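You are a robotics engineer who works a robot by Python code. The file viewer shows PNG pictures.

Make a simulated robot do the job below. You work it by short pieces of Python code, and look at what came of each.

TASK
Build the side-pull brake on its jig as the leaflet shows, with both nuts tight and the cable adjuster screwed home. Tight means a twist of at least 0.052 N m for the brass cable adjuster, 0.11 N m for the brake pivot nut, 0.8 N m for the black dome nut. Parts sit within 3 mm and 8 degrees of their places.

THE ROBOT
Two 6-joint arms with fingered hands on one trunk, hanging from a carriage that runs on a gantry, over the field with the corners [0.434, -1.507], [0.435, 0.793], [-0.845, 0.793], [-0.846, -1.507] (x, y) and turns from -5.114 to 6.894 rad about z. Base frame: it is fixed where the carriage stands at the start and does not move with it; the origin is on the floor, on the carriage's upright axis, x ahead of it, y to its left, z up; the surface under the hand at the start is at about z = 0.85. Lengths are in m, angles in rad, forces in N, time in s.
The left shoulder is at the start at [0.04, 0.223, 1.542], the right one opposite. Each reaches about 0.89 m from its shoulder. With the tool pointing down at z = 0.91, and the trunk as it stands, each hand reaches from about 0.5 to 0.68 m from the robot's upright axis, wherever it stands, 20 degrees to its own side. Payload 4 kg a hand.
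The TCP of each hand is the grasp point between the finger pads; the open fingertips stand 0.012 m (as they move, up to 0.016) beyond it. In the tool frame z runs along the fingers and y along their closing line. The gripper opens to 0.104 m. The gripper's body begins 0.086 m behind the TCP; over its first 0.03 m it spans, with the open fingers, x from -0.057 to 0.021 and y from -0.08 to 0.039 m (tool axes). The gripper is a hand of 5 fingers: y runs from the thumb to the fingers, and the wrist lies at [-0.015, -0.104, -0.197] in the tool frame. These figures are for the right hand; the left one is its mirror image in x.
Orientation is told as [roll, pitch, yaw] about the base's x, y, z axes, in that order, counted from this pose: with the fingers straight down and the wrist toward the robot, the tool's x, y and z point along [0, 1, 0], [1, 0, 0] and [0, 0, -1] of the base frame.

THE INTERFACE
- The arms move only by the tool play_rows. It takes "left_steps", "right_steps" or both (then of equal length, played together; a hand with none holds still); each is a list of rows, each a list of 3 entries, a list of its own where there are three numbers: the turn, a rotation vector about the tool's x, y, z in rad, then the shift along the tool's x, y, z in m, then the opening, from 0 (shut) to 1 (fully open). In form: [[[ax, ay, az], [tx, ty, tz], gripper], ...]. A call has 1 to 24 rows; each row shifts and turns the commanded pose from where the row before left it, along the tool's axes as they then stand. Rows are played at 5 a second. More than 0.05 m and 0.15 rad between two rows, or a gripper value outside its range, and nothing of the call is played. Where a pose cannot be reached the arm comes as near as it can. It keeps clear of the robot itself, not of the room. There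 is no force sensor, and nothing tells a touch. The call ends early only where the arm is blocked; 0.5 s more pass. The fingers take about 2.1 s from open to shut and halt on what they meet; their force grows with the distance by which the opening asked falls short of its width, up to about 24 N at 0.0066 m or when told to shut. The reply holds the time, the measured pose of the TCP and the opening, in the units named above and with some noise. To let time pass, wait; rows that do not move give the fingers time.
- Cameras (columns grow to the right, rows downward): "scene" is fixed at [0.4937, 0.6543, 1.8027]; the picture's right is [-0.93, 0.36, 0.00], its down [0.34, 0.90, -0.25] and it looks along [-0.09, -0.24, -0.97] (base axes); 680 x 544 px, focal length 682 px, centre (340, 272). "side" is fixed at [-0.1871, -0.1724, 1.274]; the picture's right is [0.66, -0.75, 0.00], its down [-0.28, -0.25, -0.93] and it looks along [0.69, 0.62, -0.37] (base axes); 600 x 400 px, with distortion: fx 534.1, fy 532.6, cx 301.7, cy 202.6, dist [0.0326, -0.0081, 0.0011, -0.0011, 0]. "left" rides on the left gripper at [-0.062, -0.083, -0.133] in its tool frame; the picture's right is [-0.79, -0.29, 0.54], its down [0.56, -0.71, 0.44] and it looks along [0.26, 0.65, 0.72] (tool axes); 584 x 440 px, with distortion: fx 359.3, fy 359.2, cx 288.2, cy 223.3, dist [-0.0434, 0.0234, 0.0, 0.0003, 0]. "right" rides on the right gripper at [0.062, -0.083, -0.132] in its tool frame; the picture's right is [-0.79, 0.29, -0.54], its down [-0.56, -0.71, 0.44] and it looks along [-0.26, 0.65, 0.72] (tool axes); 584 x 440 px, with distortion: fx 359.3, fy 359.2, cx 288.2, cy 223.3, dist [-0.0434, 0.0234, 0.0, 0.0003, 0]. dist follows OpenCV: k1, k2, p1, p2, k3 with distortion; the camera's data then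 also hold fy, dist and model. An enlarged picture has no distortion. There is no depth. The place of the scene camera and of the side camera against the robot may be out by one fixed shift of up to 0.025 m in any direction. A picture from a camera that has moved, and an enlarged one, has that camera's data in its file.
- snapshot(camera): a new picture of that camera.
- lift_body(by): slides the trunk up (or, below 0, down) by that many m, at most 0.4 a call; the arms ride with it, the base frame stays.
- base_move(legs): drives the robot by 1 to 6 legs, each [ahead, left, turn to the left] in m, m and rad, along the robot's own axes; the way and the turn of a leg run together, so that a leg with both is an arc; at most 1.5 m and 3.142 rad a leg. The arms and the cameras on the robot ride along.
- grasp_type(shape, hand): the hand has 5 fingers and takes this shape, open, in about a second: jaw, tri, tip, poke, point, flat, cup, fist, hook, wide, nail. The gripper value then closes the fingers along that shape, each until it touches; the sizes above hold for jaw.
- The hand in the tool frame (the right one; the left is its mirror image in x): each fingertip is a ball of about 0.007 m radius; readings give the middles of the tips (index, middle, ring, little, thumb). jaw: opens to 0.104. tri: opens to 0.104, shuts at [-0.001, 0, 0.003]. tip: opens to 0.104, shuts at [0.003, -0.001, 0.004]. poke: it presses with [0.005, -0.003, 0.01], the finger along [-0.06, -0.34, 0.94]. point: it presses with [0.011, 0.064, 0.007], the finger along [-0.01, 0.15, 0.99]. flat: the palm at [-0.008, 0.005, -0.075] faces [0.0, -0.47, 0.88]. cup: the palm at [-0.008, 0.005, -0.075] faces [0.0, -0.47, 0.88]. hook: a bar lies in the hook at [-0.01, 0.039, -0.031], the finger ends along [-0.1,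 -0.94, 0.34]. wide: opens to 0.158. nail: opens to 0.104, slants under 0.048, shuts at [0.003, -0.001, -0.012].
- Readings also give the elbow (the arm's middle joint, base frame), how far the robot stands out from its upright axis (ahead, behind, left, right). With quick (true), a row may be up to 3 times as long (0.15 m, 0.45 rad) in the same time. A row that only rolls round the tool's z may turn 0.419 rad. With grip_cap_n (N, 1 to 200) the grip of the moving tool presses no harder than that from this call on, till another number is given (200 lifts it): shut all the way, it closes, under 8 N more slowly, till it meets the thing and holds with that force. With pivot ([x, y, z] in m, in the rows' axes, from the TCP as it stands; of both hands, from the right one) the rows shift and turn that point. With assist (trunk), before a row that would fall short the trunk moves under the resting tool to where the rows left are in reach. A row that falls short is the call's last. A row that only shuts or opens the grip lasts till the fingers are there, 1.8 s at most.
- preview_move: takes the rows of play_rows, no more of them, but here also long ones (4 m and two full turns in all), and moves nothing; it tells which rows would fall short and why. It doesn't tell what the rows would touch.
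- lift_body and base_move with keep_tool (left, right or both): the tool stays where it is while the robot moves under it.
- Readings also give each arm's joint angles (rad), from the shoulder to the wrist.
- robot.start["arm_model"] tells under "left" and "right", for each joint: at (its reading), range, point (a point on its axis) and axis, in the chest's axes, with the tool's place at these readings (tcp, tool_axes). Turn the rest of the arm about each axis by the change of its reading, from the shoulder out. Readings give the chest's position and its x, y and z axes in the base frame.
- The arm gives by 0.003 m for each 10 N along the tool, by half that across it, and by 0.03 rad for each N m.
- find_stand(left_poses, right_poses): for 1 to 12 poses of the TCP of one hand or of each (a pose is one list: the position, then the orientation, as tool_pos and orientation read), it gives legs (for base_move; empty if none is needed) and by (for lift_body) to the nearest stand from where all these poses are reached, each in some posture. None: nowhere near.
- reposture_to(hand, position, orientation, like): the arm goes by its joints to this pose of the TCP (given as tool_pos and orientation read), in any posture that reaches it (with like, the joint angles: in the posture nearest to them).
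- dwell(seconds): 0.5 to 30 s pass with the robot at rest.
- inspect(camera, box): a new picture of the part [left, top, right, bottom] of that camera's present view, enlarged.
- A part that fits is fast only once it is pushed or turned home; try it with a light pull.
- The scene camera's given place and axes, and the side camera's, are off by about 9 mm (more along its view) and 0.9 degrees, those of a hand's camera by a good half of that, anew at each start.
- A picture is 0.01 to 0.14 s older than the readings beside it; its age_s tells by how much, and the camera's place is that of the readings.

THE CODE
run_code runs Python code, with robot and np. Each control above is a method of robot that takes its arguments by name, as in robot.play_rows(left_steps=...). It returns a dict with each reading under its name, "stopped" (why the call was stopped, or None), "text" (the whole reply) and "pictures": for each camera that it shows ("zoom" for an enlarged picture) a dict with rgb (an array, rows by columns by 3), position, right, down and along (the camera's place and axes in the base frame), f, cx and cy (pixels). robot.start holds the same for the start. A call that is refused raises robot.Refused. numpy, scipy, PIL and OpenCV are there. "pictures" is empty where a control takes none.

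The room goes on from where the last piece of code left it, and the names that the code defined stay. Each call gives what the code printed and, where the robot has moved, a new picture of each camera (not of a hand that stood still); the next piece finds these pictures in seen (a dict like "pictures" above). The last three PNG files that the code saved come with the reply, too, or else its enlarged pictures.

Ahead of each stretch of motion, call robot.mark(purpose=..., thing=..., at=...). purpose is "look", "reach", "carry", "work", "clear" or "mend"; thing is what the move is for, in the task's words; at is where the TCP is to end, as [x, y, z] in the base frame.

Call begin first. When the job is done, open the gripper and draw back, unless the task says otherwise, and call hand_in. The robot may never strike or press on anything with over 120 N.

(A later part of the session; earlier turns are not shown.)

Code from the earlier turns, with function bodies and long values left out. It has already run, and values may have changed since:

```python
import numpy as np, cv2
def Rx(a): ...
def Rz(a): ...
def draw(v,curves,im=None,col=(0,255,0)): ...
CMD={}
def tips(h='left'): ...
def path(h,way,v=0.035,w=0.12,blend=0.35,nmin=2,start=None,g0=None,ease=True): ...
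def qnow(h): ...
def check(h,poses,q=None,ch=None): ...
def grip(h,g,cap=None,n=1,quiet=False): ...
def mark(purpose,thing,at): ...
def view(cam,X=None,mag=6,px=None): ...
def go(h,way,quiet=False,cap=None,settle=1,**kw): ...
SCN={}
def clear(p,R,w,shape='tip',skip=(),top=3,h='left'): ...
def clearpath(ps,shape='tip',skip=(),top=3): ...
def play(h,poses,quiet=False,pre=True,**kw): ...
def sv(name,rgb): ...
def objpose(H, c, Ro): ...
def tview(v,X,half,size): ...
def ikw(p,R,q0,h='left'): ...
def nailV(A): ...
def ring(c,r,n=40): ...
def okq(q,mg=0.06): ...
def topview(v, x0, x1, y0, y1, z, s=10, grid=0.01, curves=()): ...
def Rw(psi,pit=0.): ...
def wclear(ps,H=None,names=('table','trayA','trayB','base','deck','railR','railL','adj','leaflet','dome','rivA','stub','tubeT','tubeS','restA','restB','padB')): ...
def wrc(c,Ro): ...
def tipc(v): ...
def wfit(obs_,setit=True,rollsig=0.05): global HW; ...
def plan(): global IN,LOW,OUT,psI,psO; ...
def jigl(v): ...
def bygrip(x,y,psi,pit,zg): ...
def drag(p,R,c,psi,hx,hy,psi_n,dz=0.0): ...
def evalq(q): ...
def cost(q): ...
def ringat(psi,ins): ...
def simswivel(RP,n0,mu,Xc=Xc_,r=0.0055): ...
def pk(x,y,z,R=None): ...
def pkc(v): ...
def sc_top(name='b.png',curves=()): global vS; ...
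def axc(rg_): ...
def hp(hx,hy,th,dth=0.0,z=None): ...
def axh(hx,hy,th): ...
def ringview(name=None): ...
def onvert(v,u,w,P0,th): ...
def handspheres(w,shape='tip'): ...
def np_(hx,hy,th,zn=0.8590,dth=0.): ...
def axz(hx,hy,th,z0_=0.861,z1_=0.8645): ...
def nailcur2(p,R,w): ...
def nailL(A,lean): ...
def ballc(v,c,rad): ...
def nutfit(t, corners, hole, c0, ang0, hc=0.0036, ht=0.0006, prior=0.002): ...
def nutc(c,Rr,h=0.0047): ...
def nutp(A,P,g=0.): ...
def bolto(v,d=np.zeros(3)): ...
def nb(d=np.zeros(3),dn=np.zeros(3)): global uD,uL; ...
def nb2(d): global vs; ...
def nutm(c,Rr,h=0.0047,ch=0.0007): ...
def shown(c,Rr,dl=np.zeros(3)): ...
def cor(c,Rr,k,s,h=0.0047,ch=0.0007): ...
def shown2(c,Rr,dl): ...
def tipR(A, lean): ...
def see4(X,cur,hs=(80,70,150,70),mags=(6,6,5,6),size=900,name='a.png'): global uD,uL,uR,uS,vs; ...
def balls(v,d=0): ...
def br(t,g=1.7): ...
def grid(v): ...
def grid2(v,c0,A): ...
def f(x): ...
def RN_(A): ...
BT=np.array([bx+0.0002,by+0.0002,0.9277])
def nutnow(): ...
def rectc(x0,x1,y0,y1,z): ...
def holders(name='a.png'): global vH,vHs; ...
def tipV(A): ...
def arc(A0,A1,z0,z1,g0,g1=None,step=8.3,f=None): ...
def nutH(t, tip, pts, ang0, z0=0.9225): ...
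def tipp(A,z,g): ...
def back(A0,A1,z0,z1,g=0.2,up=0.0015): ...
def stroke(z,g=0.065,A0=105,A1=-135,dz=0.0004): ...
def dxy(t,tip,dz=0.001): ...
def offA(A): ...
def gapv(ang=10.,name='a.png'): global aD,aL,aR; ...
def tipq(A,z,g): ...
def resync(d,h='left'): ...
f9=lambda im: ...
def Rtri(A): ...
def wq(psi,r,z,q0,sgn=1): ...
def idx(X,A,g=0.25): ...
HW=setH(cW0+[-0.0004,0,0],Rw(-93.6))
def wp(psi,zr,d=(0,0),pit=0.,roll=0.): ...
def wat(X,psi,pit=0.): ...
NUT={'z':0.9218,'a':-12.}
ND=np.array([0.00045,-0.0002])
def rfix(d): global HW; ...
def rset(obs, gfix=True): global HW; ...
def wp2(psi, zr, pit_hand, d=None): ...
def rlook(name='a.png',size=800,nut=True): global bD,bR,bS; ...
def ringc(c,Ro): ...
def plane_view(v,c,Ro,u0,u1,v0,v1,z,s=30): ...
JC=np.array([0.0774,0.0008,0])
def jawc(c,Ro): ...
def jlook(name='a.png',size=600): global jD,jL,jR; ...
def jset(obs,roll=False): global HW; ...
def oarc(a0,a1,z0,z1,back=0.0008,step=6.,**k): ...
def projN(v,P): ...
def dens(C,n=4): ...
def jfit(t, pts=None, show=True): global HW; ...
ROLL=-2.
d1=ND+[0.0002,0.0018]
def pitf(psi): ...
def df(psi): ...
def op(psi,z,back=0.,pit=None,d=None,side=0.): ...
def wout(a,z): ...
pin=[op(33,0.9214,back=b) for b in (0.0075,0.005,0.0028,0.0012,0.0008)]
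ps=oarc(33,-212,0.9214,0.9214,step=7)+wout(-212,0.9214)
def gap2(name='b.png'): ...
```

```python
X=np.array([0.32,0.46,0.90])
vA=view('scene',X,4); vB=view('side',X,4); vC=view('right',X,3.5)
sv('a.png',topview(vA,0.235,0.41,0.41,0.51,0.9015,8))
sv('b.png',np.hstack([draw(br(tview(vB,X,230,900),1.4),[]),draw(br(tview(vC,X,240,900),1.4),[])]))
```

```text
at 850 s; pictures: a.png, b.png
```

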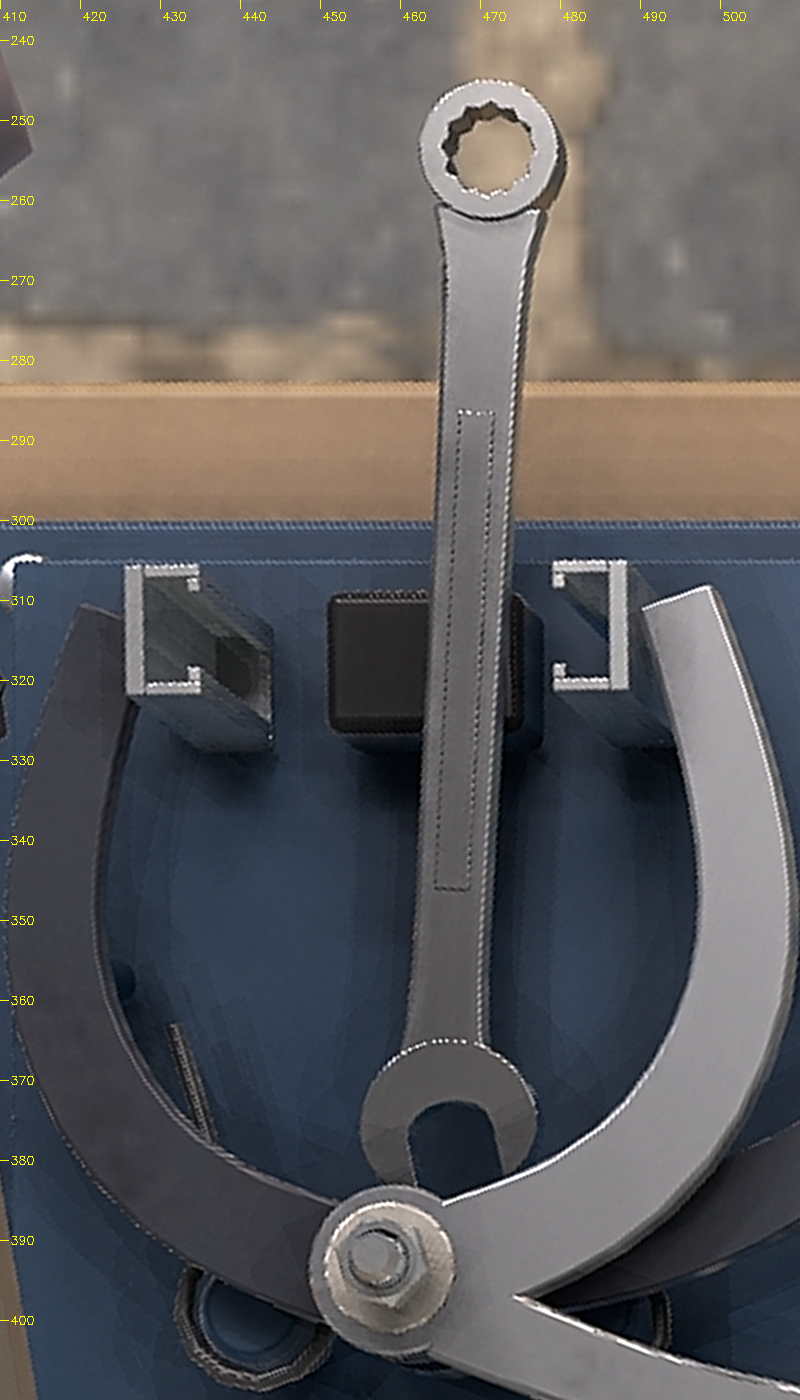

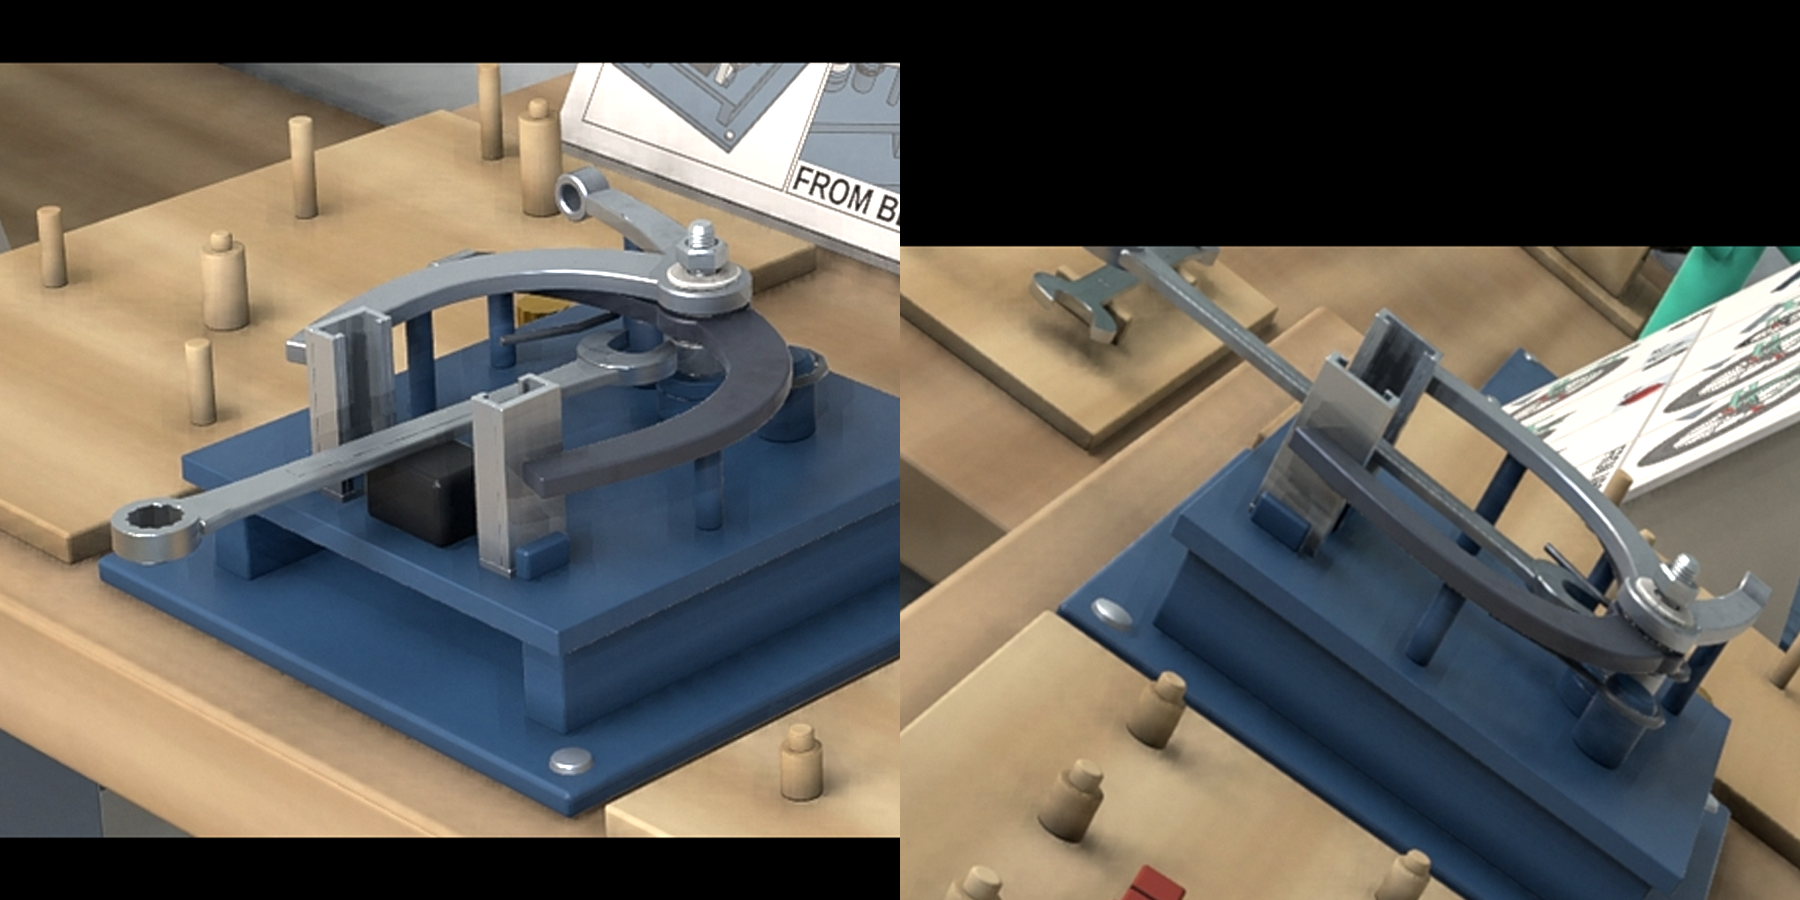

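```python
NUT['z']=0.9212; NUT['a']=18.
v=view('scene',BT,6); im=topview(v,BT[0]-0.012,BT[0]+0.012,BT[1]-0.012,BT[1]+0.012,0.923,30,curves=nutm(np.array([BT[0]-0.0002,BT[1]-0.0007,NUT['z']]),Rz(np.radians(18)))[:1]); sv('a.png',im)
SCN['wrench']=('cap',[0.2535,0.471,0.9014],[0.376,0.466,0.9014],0.005); SCN['ring']=('cyl',0.376,0.466,0.011,0.904)
ND=np.array([0.0002,-0.0001]); OFN=np.array([0.0004,0.0012,0.])
NT2=np.array([-0.0036,-0.0016,-0.0078])
def nq(A,ztop,g): R=nailV(A); return (np.array([BT[0]+ND[0],BT[1]+ND[1],ztop])+OFN-R@NT2,R,g)
q=qnow('left')
for A in list(range(-120,121,20))+[108,114]:
    p,R,g=nq(A,0.9235,0.14); q=ikw(p,R,q); print(A,np.round(q,2),okq(q),clear(p,R,0.015,'nail',skip=('bolt',),top=2))
q=qnow('left')
for A in (-125,-130,-135,-140): p,R,g=nq(A,0.9235,0.14); q=ikw(p,R,q); print(A,np.round(q,2))
```

```text
-120 [ 0.05  0.7   1.46  1.29 -1.8  -1.94] True [(4.1, 'thumb', 'lev'), (5.5, 'index', 'hub')]
-100 [-0.08  0.8   1.53  1.45 -1.51 -1.66] True [(3.2, 'thumb', 'lev'), (4.7, 'thumb', 'lt0')]
-80 [-0.24  0.9   1.64  1.53 -1.18 -1.37] True [(2.9, 'thumb', 'lt1'), (3.4, 'thumb', 'lt0')]
-60 [-0.4   0.97  1.75  1.47 -0.85 -1.01] True [(2.6, 'thumb', 'lt1'), (3.3, 'thumb', 'lt0')]
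-40 [-0.53  0.95  1.86  1.14 -0.61 -0.48] True [(4.0, 'thumb', 'lt1'), (4.3, 'thumb', 'lt0')]
-20 [-0.58  0.83  1.9   0.63 -0.58  0.13] True [(5.5, 'thumb', 'hub'), (5.7, 'index', 'hub')]
0 [-0.57  0.69  1.92  0.23 -0.71  0.6 ] True [(5.3, 'thumb', 'hub'), (5.9, 'index', 'hub')]
20 [-0.51  0.54  1.92 -0.03 -0.91  0.92] True [(5.2, 'thumb', 'hub'), (6.0, 'index', 'hub')]
40 [-0.42  0.4   1.9  -0.22 -1.14  1.16] True [(5.1, 'thumb', 'hub'), (6.0, 'index', 'hub')]
60 [-0.32  0.3   1.85 -0.35 -1.36  1.38] True [(5.0, 'thumb', 'hub'), (5.6, 'index', 'lev')]
80 [-0.21  0.23  1.77 -0.42 -1.58  1.61] True [(4.5, 'index', 'lev'), (5.1, 'thumb', 'hub')]
100 [-0.09  0.2   1.67 -0.41 -1.79  1.86] True [(4.1, 'index', 'lt1'), (4.2, 'index', 'lt0')]
120 [ 0.01  0.21  1.57 -0.32 -1.97  2.15] False [(3.7, 'index', 'lt1'), (3.8, 'index', 'lt0')]
108 [-0.05  0.2   1.63 -0.38 -1.87  1.97] True [(3.8, 'index', 'lt1'), (3.9, 'index', 'lt0')]
114 [-0.02  0.21  1.6  -0.35 -1.92  2.06] True [(3.7, 'index', 'lt1'), (3.8, 'index', 'lt0')]
-125 [ 0.08  0.67  1.44  1.24 -1.86 -2.01]
-130 [ 0.11  0.64  1.43  1.19 -1.92 -2.09]
-135 [ 0.13  0.62  1.42  1.13 -1.97 -2.17]
-140 [ 0.14  0.59  1.41  1.07 -2.01 -2.25]
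at 850 s; pictures: a.png
```

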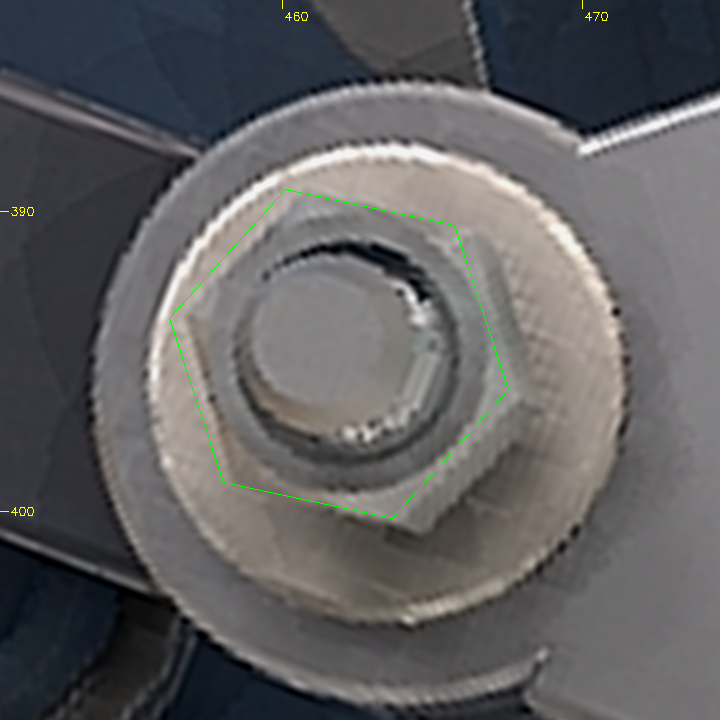

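```python
p,R=CMD['left']
def nq2(A,ztop,g,off=(0,0)): p_,R_,g_=nq(A,ztop,g); return (p_+[off[0],off[1],0],R_,g_)
w=[nq2(-100,0.9375,0.14,(0.045,-0.02)),nq2(-60,0.938,0.14,(0.015,-0.006)),nq2(-20,0.938,0.14),nq2(20,0.937,0.14),nq2(60,0.935,0.14),nq2(90,0.931,0.14),nq2(108,0.9255,0.14)]
ps=path('left',w,v=0.03,w=0.13); print(len(ps),clearpath(ps,'nail',top=3))
mark('reach','pivot nut',w[-1][0])
assert check('left',ps) is not None
r=play('left',ps+[ps[-1]]*2,grip_cap_n=200)
def nlook(name='a.png',size=600):
    global kR,kD,kL
    Nc=np.array([BT[0]+ND[0],BT[1]+ND[1],NUT['z']]); X=Nc+[0,0,0.002]
    kR,kD,kL=[tview(view(cm,X,m),X,h_,size) for cm,m,h_ in (('right',6,85),('side',6,75),('left',6,170))]
    cur=lambda v:balls(v,-OFN if v is not kL else 0)+[x+(OFN if v is kL else 0) for x in [ring(BT+[ND[0],ND[1],0],0.0021)]+nutm(Nc,Rz(np.radians(NUT['a'])),ch=0.00055)[:2]]
    sv(name,np.vstack([np.hstack([draw(br(t,1.4),[]) for t in (kR,kD,kL)]),np.hstack([draw(br(t,1.4),cur(t)) for t in (kR,kD,kL)])]))
print(tips('left')[[0,4]].round(4)); nlook()
```

```text
33 [(3.7, 'index', 'bolt', 32), (3.8, 'thumb', 'bolt', 32), (5.8, 'index', 'lt0', 32)]
left366 t 857.8 cmd [0.3916 0.4634 0.9177] rpy [ -0.2   0.2 118.8] w 0.0142 | read-cmd [ 0.5 -2.  -0.9] fk-cmd [ 1.7 -3.1  0.7] rot [-1. -4.  1.] 
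[[-0.0065  0.0142 -0.0117]
 [ 0.0002 -0.016  -0.0134]]
at 858 s; pictures: scene, left, side, a.png
```

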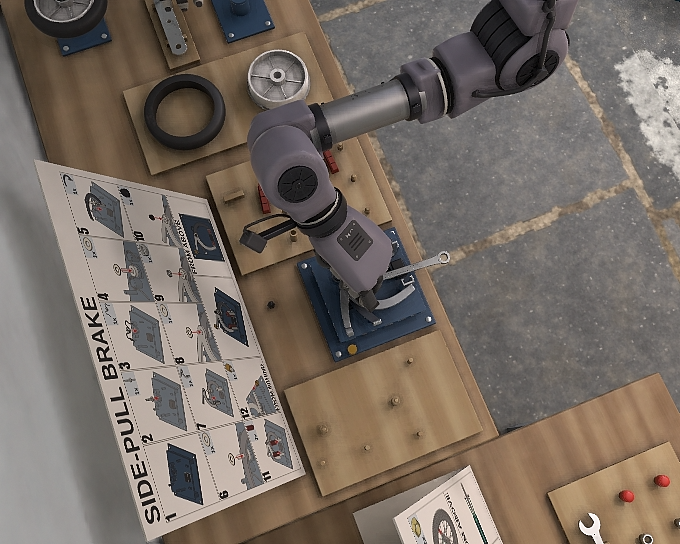

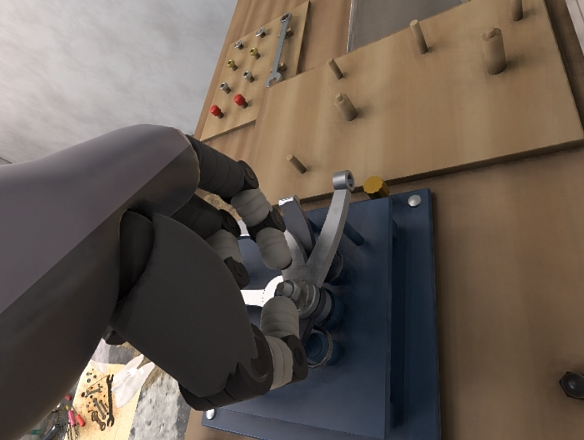

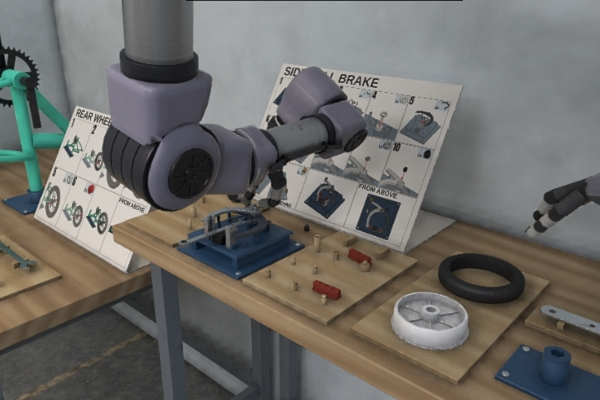

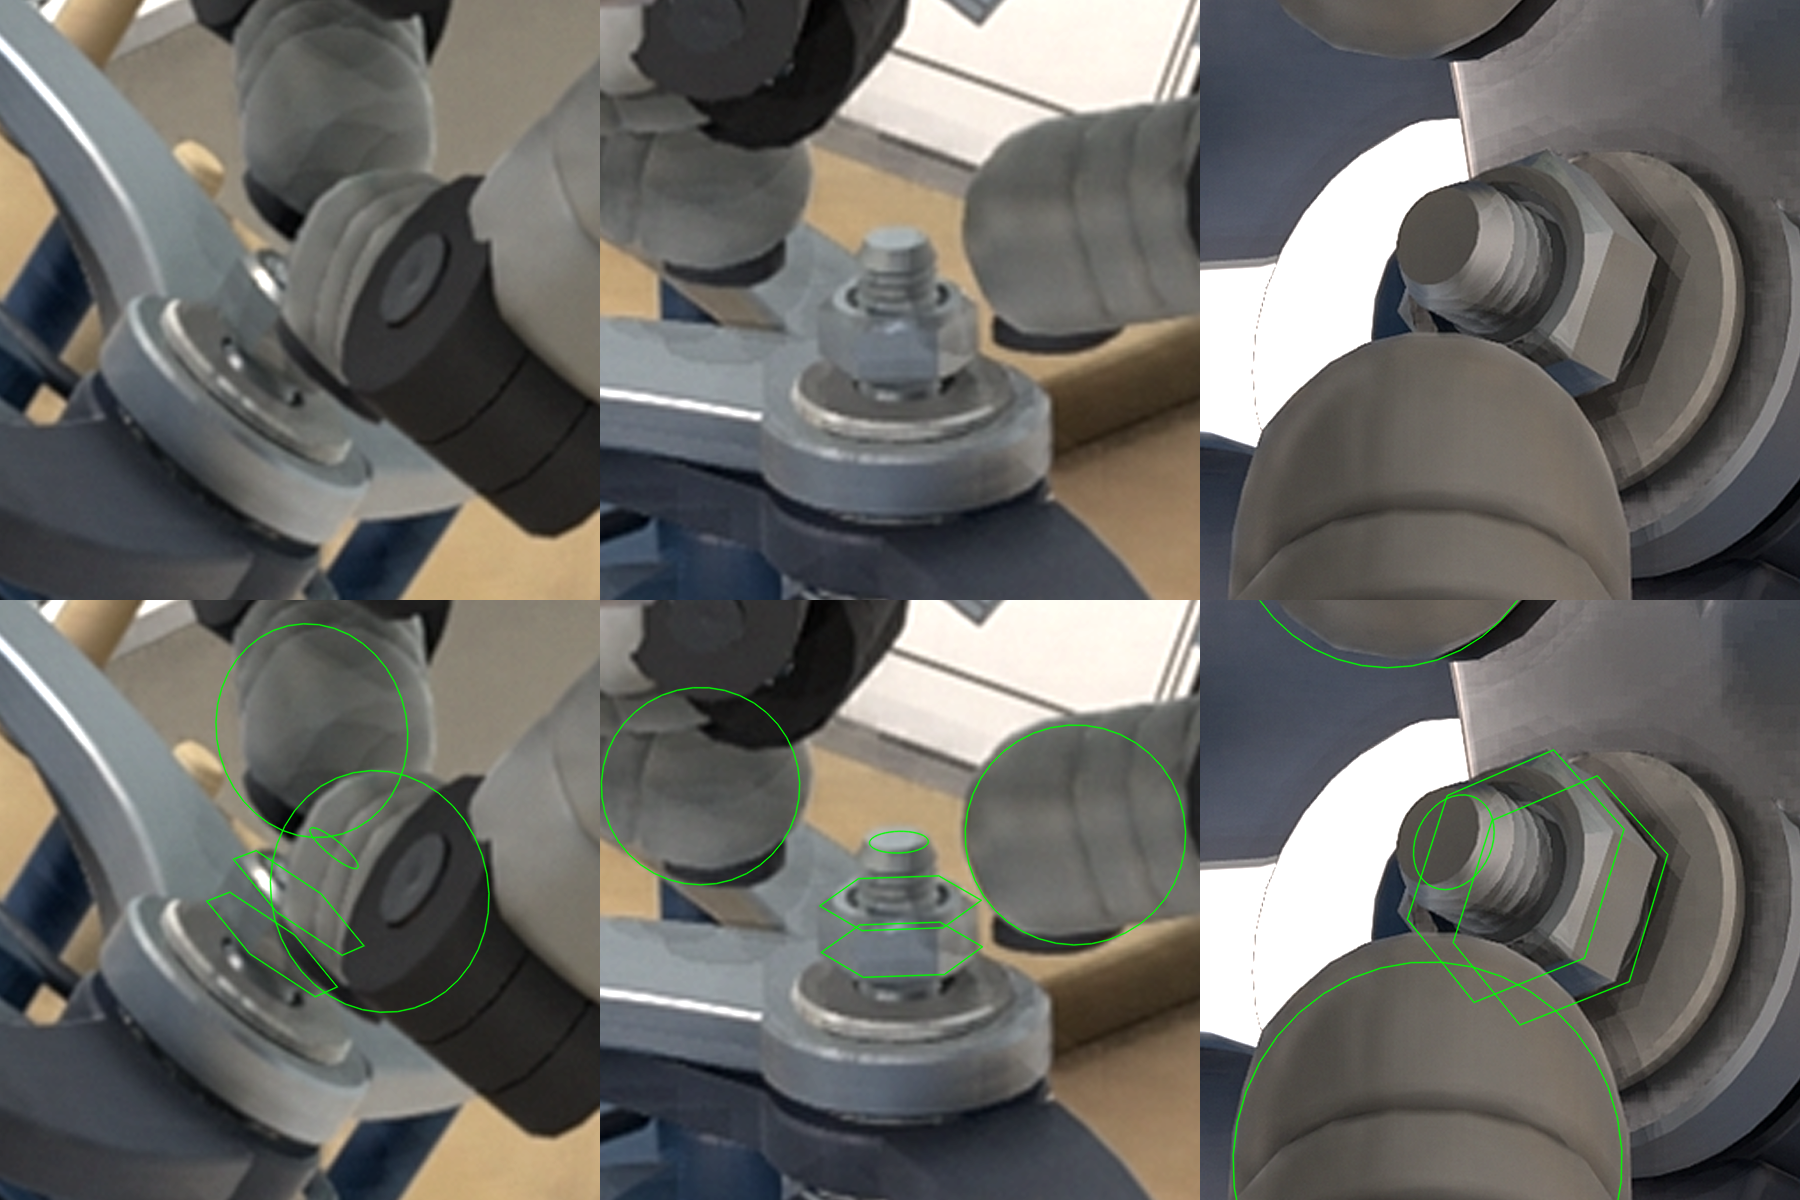

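```python
OFN=np.array([-0.0005,0.0008,0.])
r=go('left',[nq(108,0.9238,0.14)],v=0.002)
r=grip('left',0.0,cap=10)
print(tips('left')[[0,4]].round(4)); nlook()
```

```text
left367 t 858.7 cmd [0.3907 0.463  0.916 ] rpy [ -0.1   0.2 118.8] w 0.0142 | read-cmd [ 0.8 -1.8 -1.7] fk-cmd [ 0.1 -3.7 -0.3] rot [-2. -2.  0.] 
left368 t 860.0 cmd [0.3907 0.463  0.916 ] rpy [ -0.2   0.1 118.8] w 0.0 | read-cmd [ 1.  -0.1  2.8] fk-cmd [ 0.3 -3.2  1.3] rot [ 1. -3.  0.] 
[[-0.0057  0.0069 -0.0094]
 [ 0.0005 -0.0104 -0.0125]]
at 860 s; pictures: scene, left, side, a.png
```

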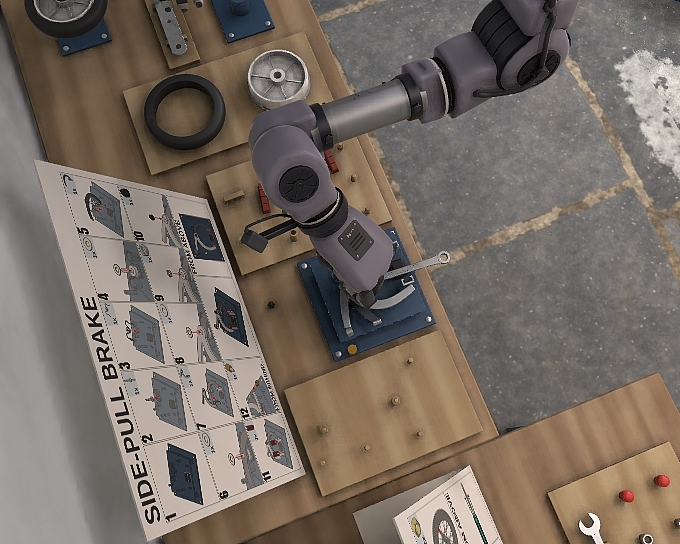

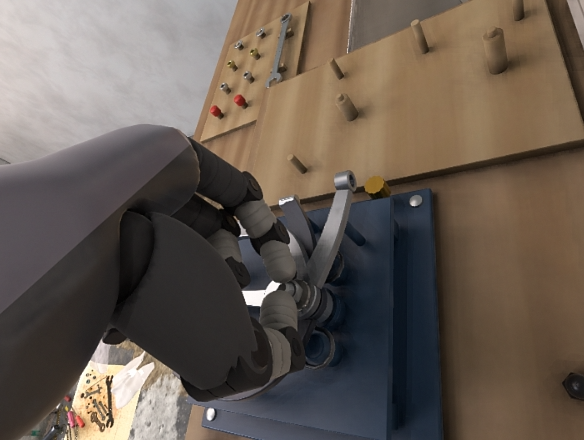

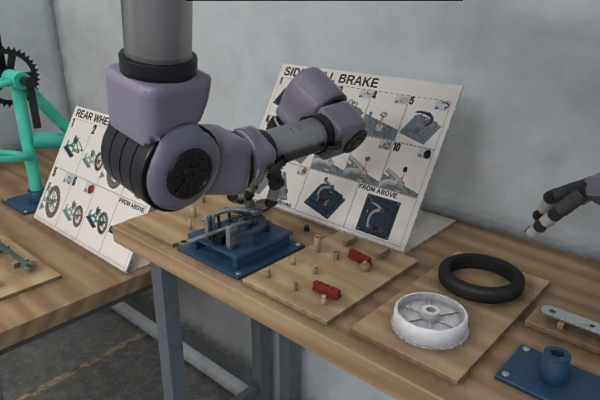

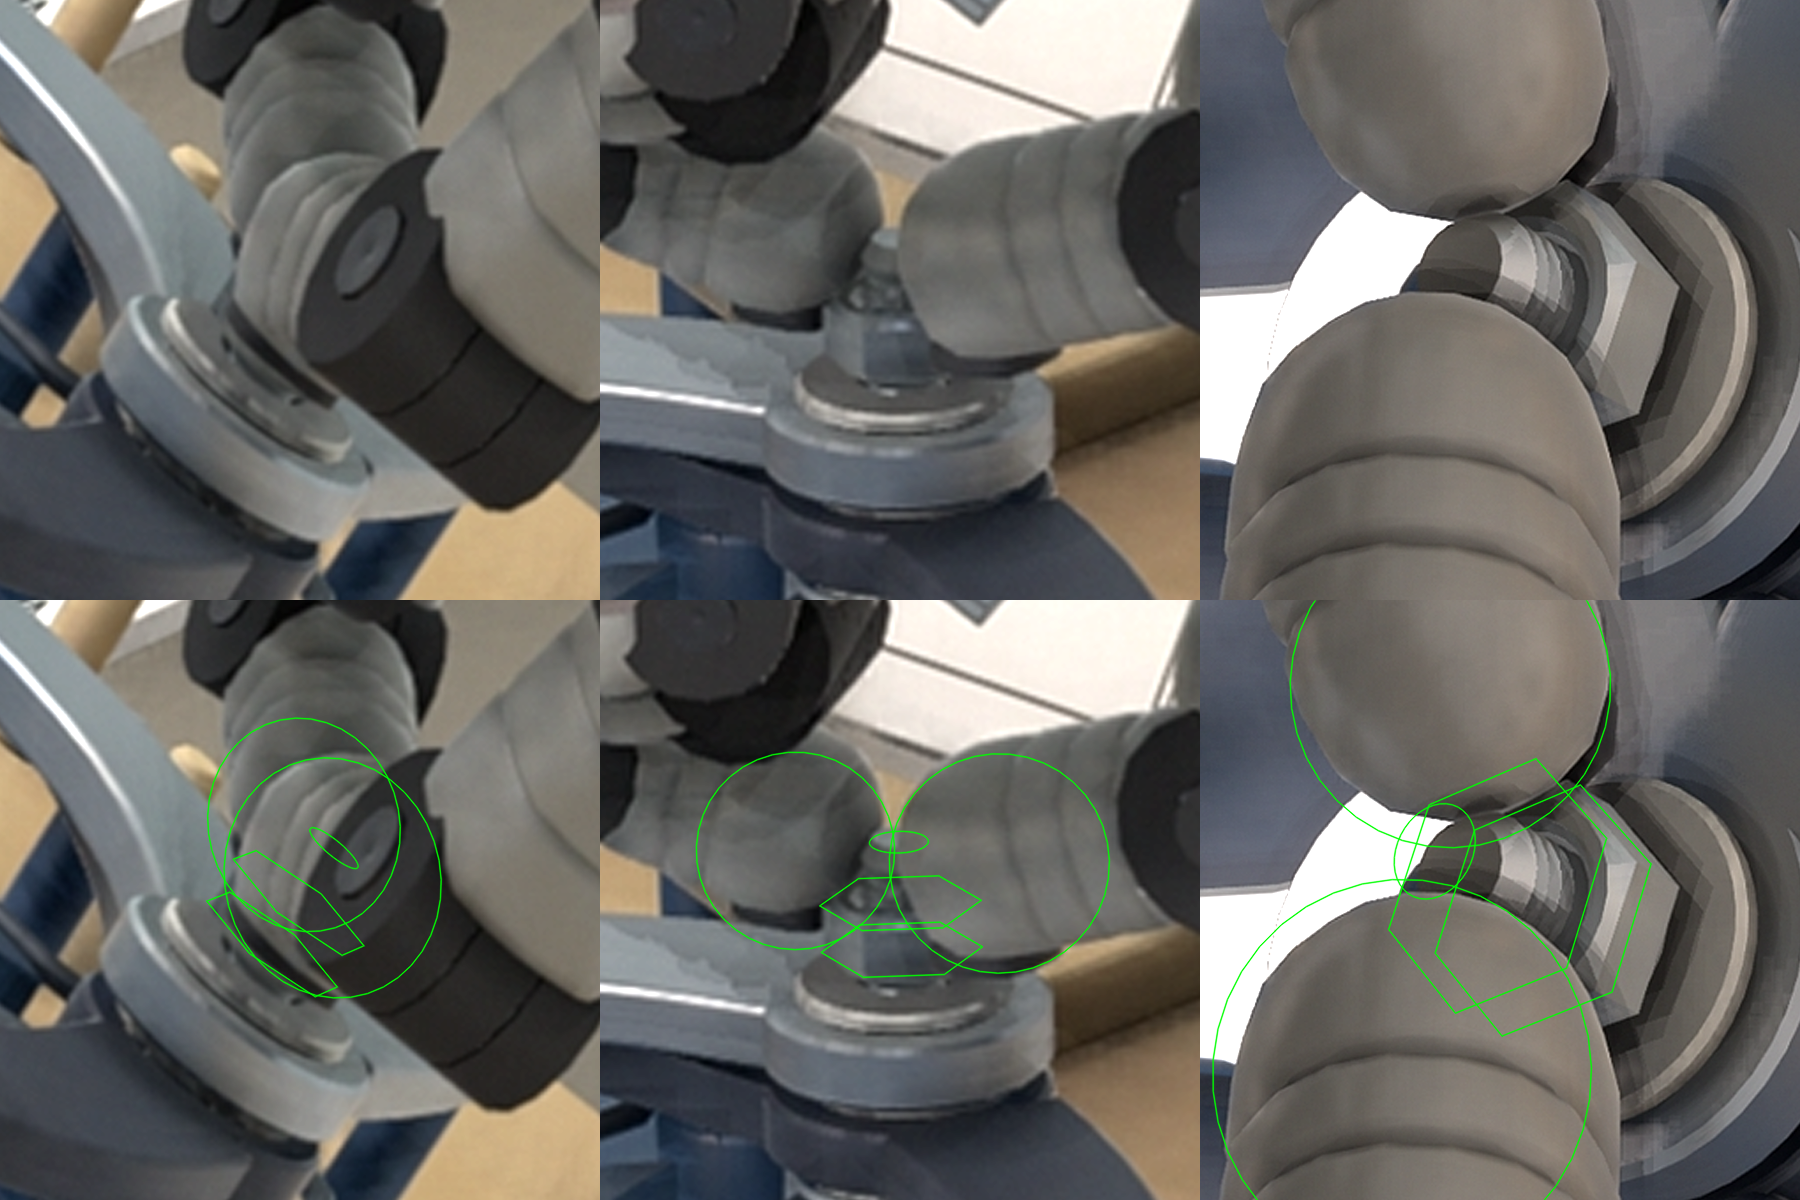

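```python
mark('work','pivot nut',nq(-135,0.9232,0)[0])
ps=arc(108,38,0.9238,0.9236,0.0,f=nq,step=7)
r=play('left',ps+[ps[-1]])
NUT['a']=18-70+5; NUT['z']-=0.00018
print(tips('left')[[0,4]].round(4)); nlook()
```

```text
left369 t 862.7 cmd [0.393  0.4669 0.9158] rpy [ 0.  -0.1 48.8] w 0.0011 | read-cmd [ 0.3 -2.4  2.1] fk-cmd [ 0.5 -4.6  1. ] rot [ 1. -1.  1.] 
[[-0.0058  0.0068 -0.0108]
 [ 0.0011 -0.0102 -0.0117]]
at 863 s; pictures: scene, left, side, a.png
```

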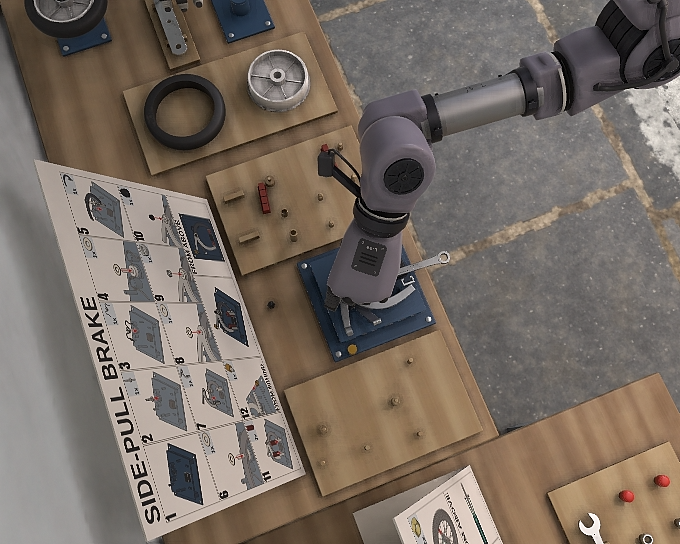

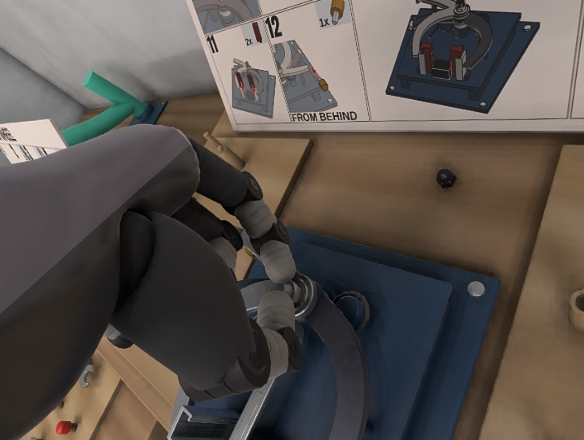

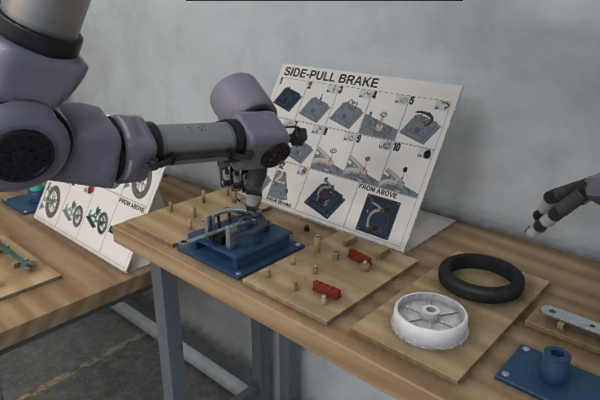

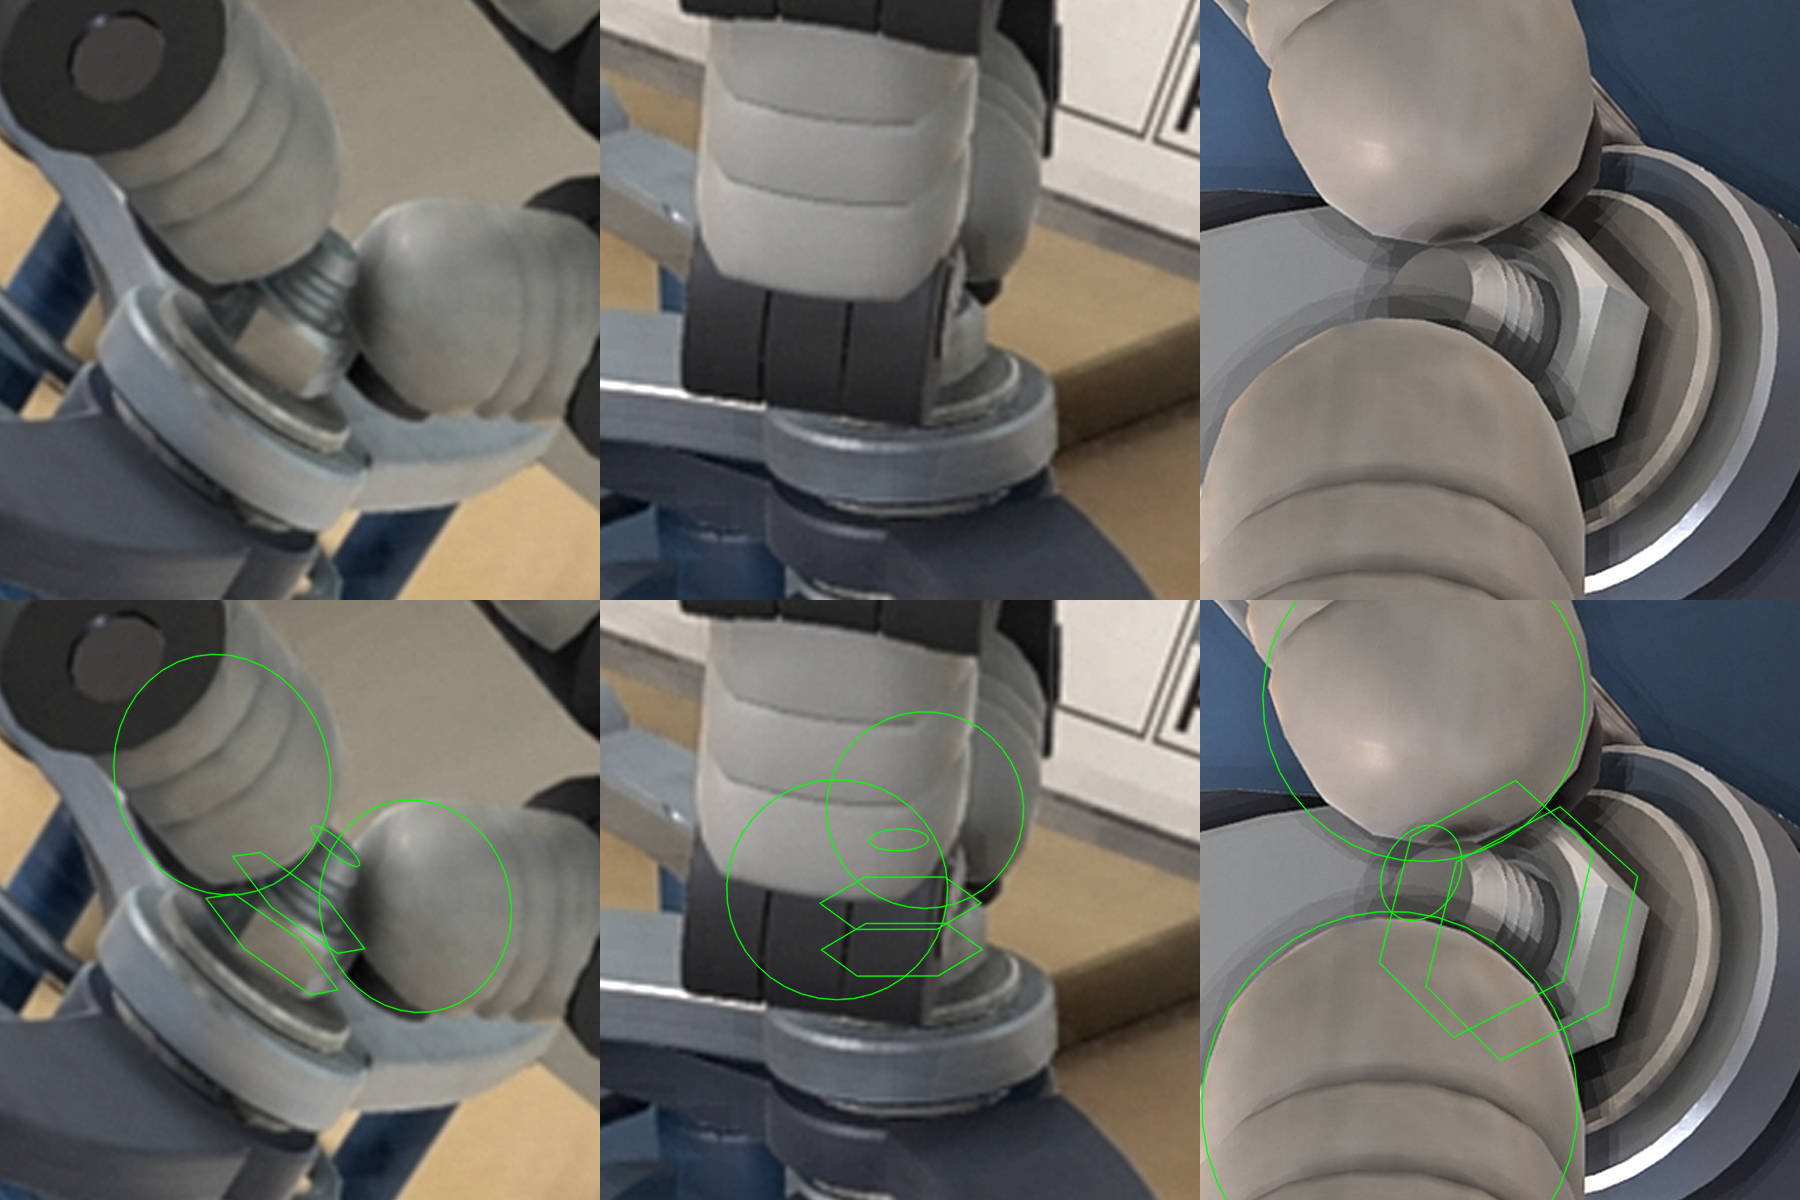

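```python
ps=arc(38,-112,0.9236,0.9232,0.0,f=nq,step=8)
r=play('left',ps+[ps[-1]])
NUT['a']-=150; NUT['z']-=0.00042
print(tips('left')[[0,4]].round(4)); nlook()
```

```text
left370 t 867.1 cmd [0.3979 0.461  0.9154] rpy [   0.4   -0.3 -101.2] w 0.0005 | read-cmd [-0.6 -2.1  1.6] fk-cmd [ 0.6 -5.3  1.9] rot [-6. -6.  0.] 
[[-0.0058  0.0068 -0.0108]
 [ 0.0011 -0.0102 -0.0117]]
at 867 s; pictures: scene, left, side, a.png
```

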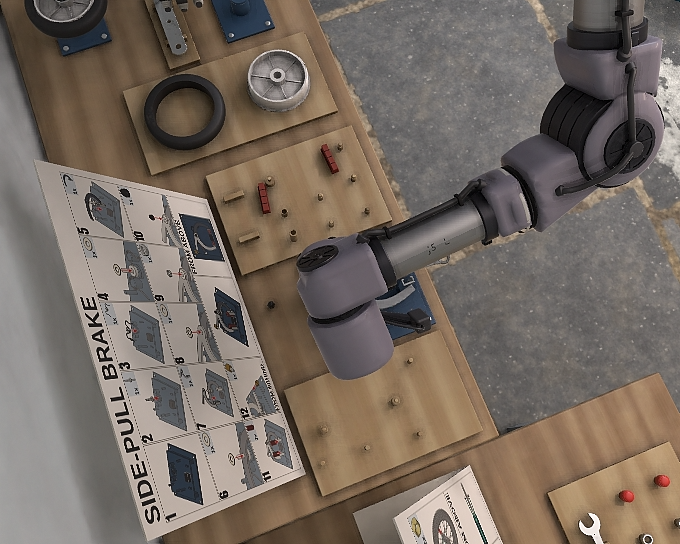

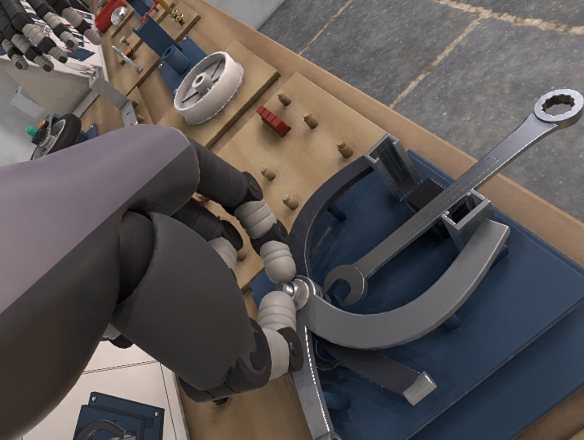

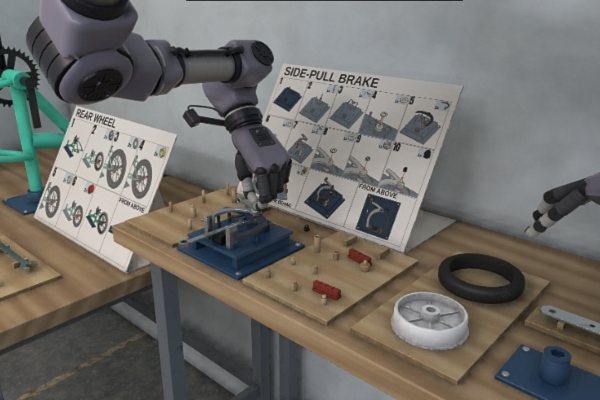

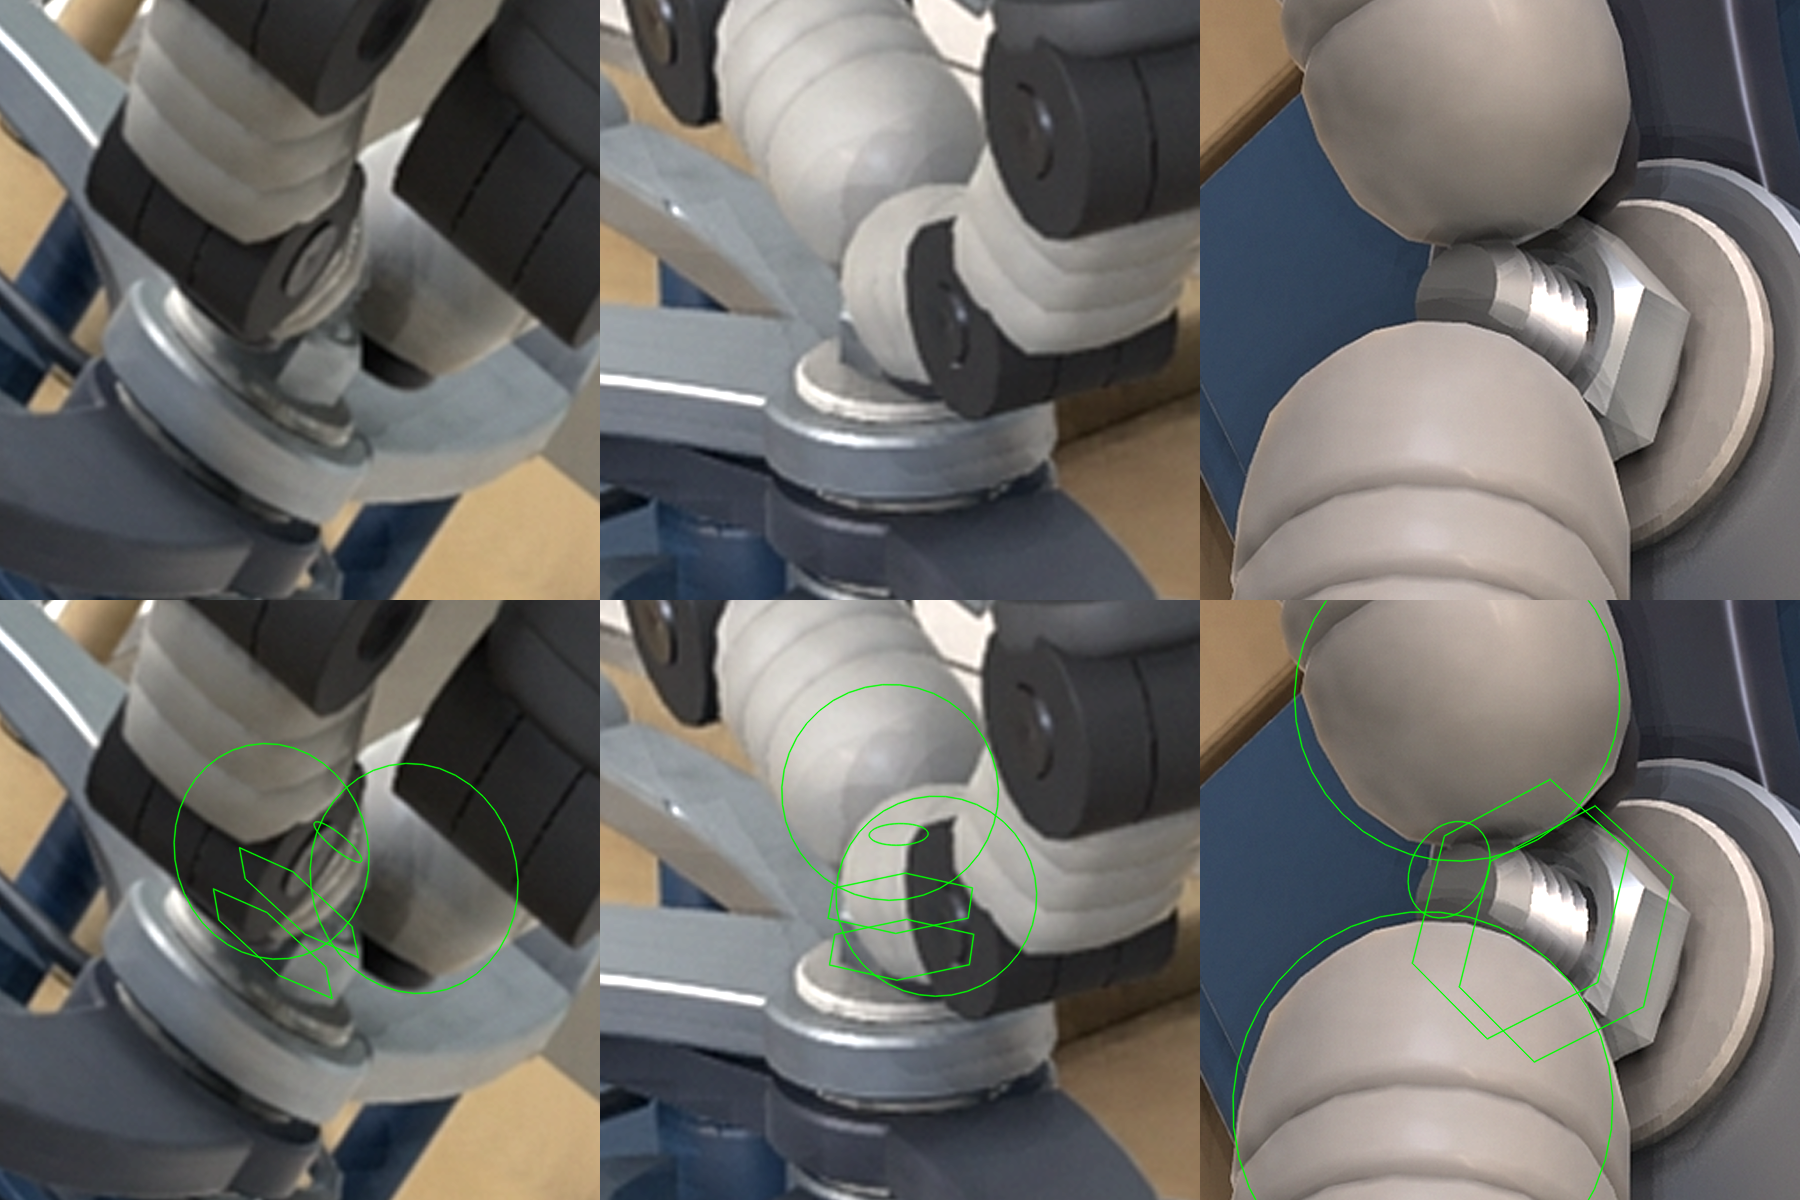

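```python
ps=arc(-112,-135,0.9232,0.9231,0.0,f=nq,step=7)
r=play('left',ps)
NUT['a']-=23; NUT['z']-=0.00006
def nback(z,A1=108,A0=-135):
    r=play('left',[nq(A0,z,0.13)],quiet=True,grip_cap_n=200)
    ps=arc(A0,A1,z+0.0012,z+0.0012,0.13,f=nq,step=8.4)
    ps[-1]=nq(A1,z+0.0004,0.13)
    return play('left',ps+[nq(A1,z,0.13)]*2)
r=nback(0.9231,110)
nlook(); gap2()
```

```text
left371 t 868.5 cmd [0.3967 0.4599 0.9153] rpy [   0.1    0.1 -124. ] w 0.0005 | read-cmd [-0.2 -2.7  0.3] fk-cmd [ 0.6 -5.   1.7] rot [ 1. -3.  5.] 
left374 t 876.7 cmd [0.3907 0.4628 0.9153] rpy [ -0.2  -0.1 120.9] w 0.0112 | read-cmd [-1.1 -3.4  1.2] fk-cmd [ 0.8 -4.8  0.6] rot [ 3. -3.  3.]
at 877 s; pictures: scene, left, side, a.png, b.png
```

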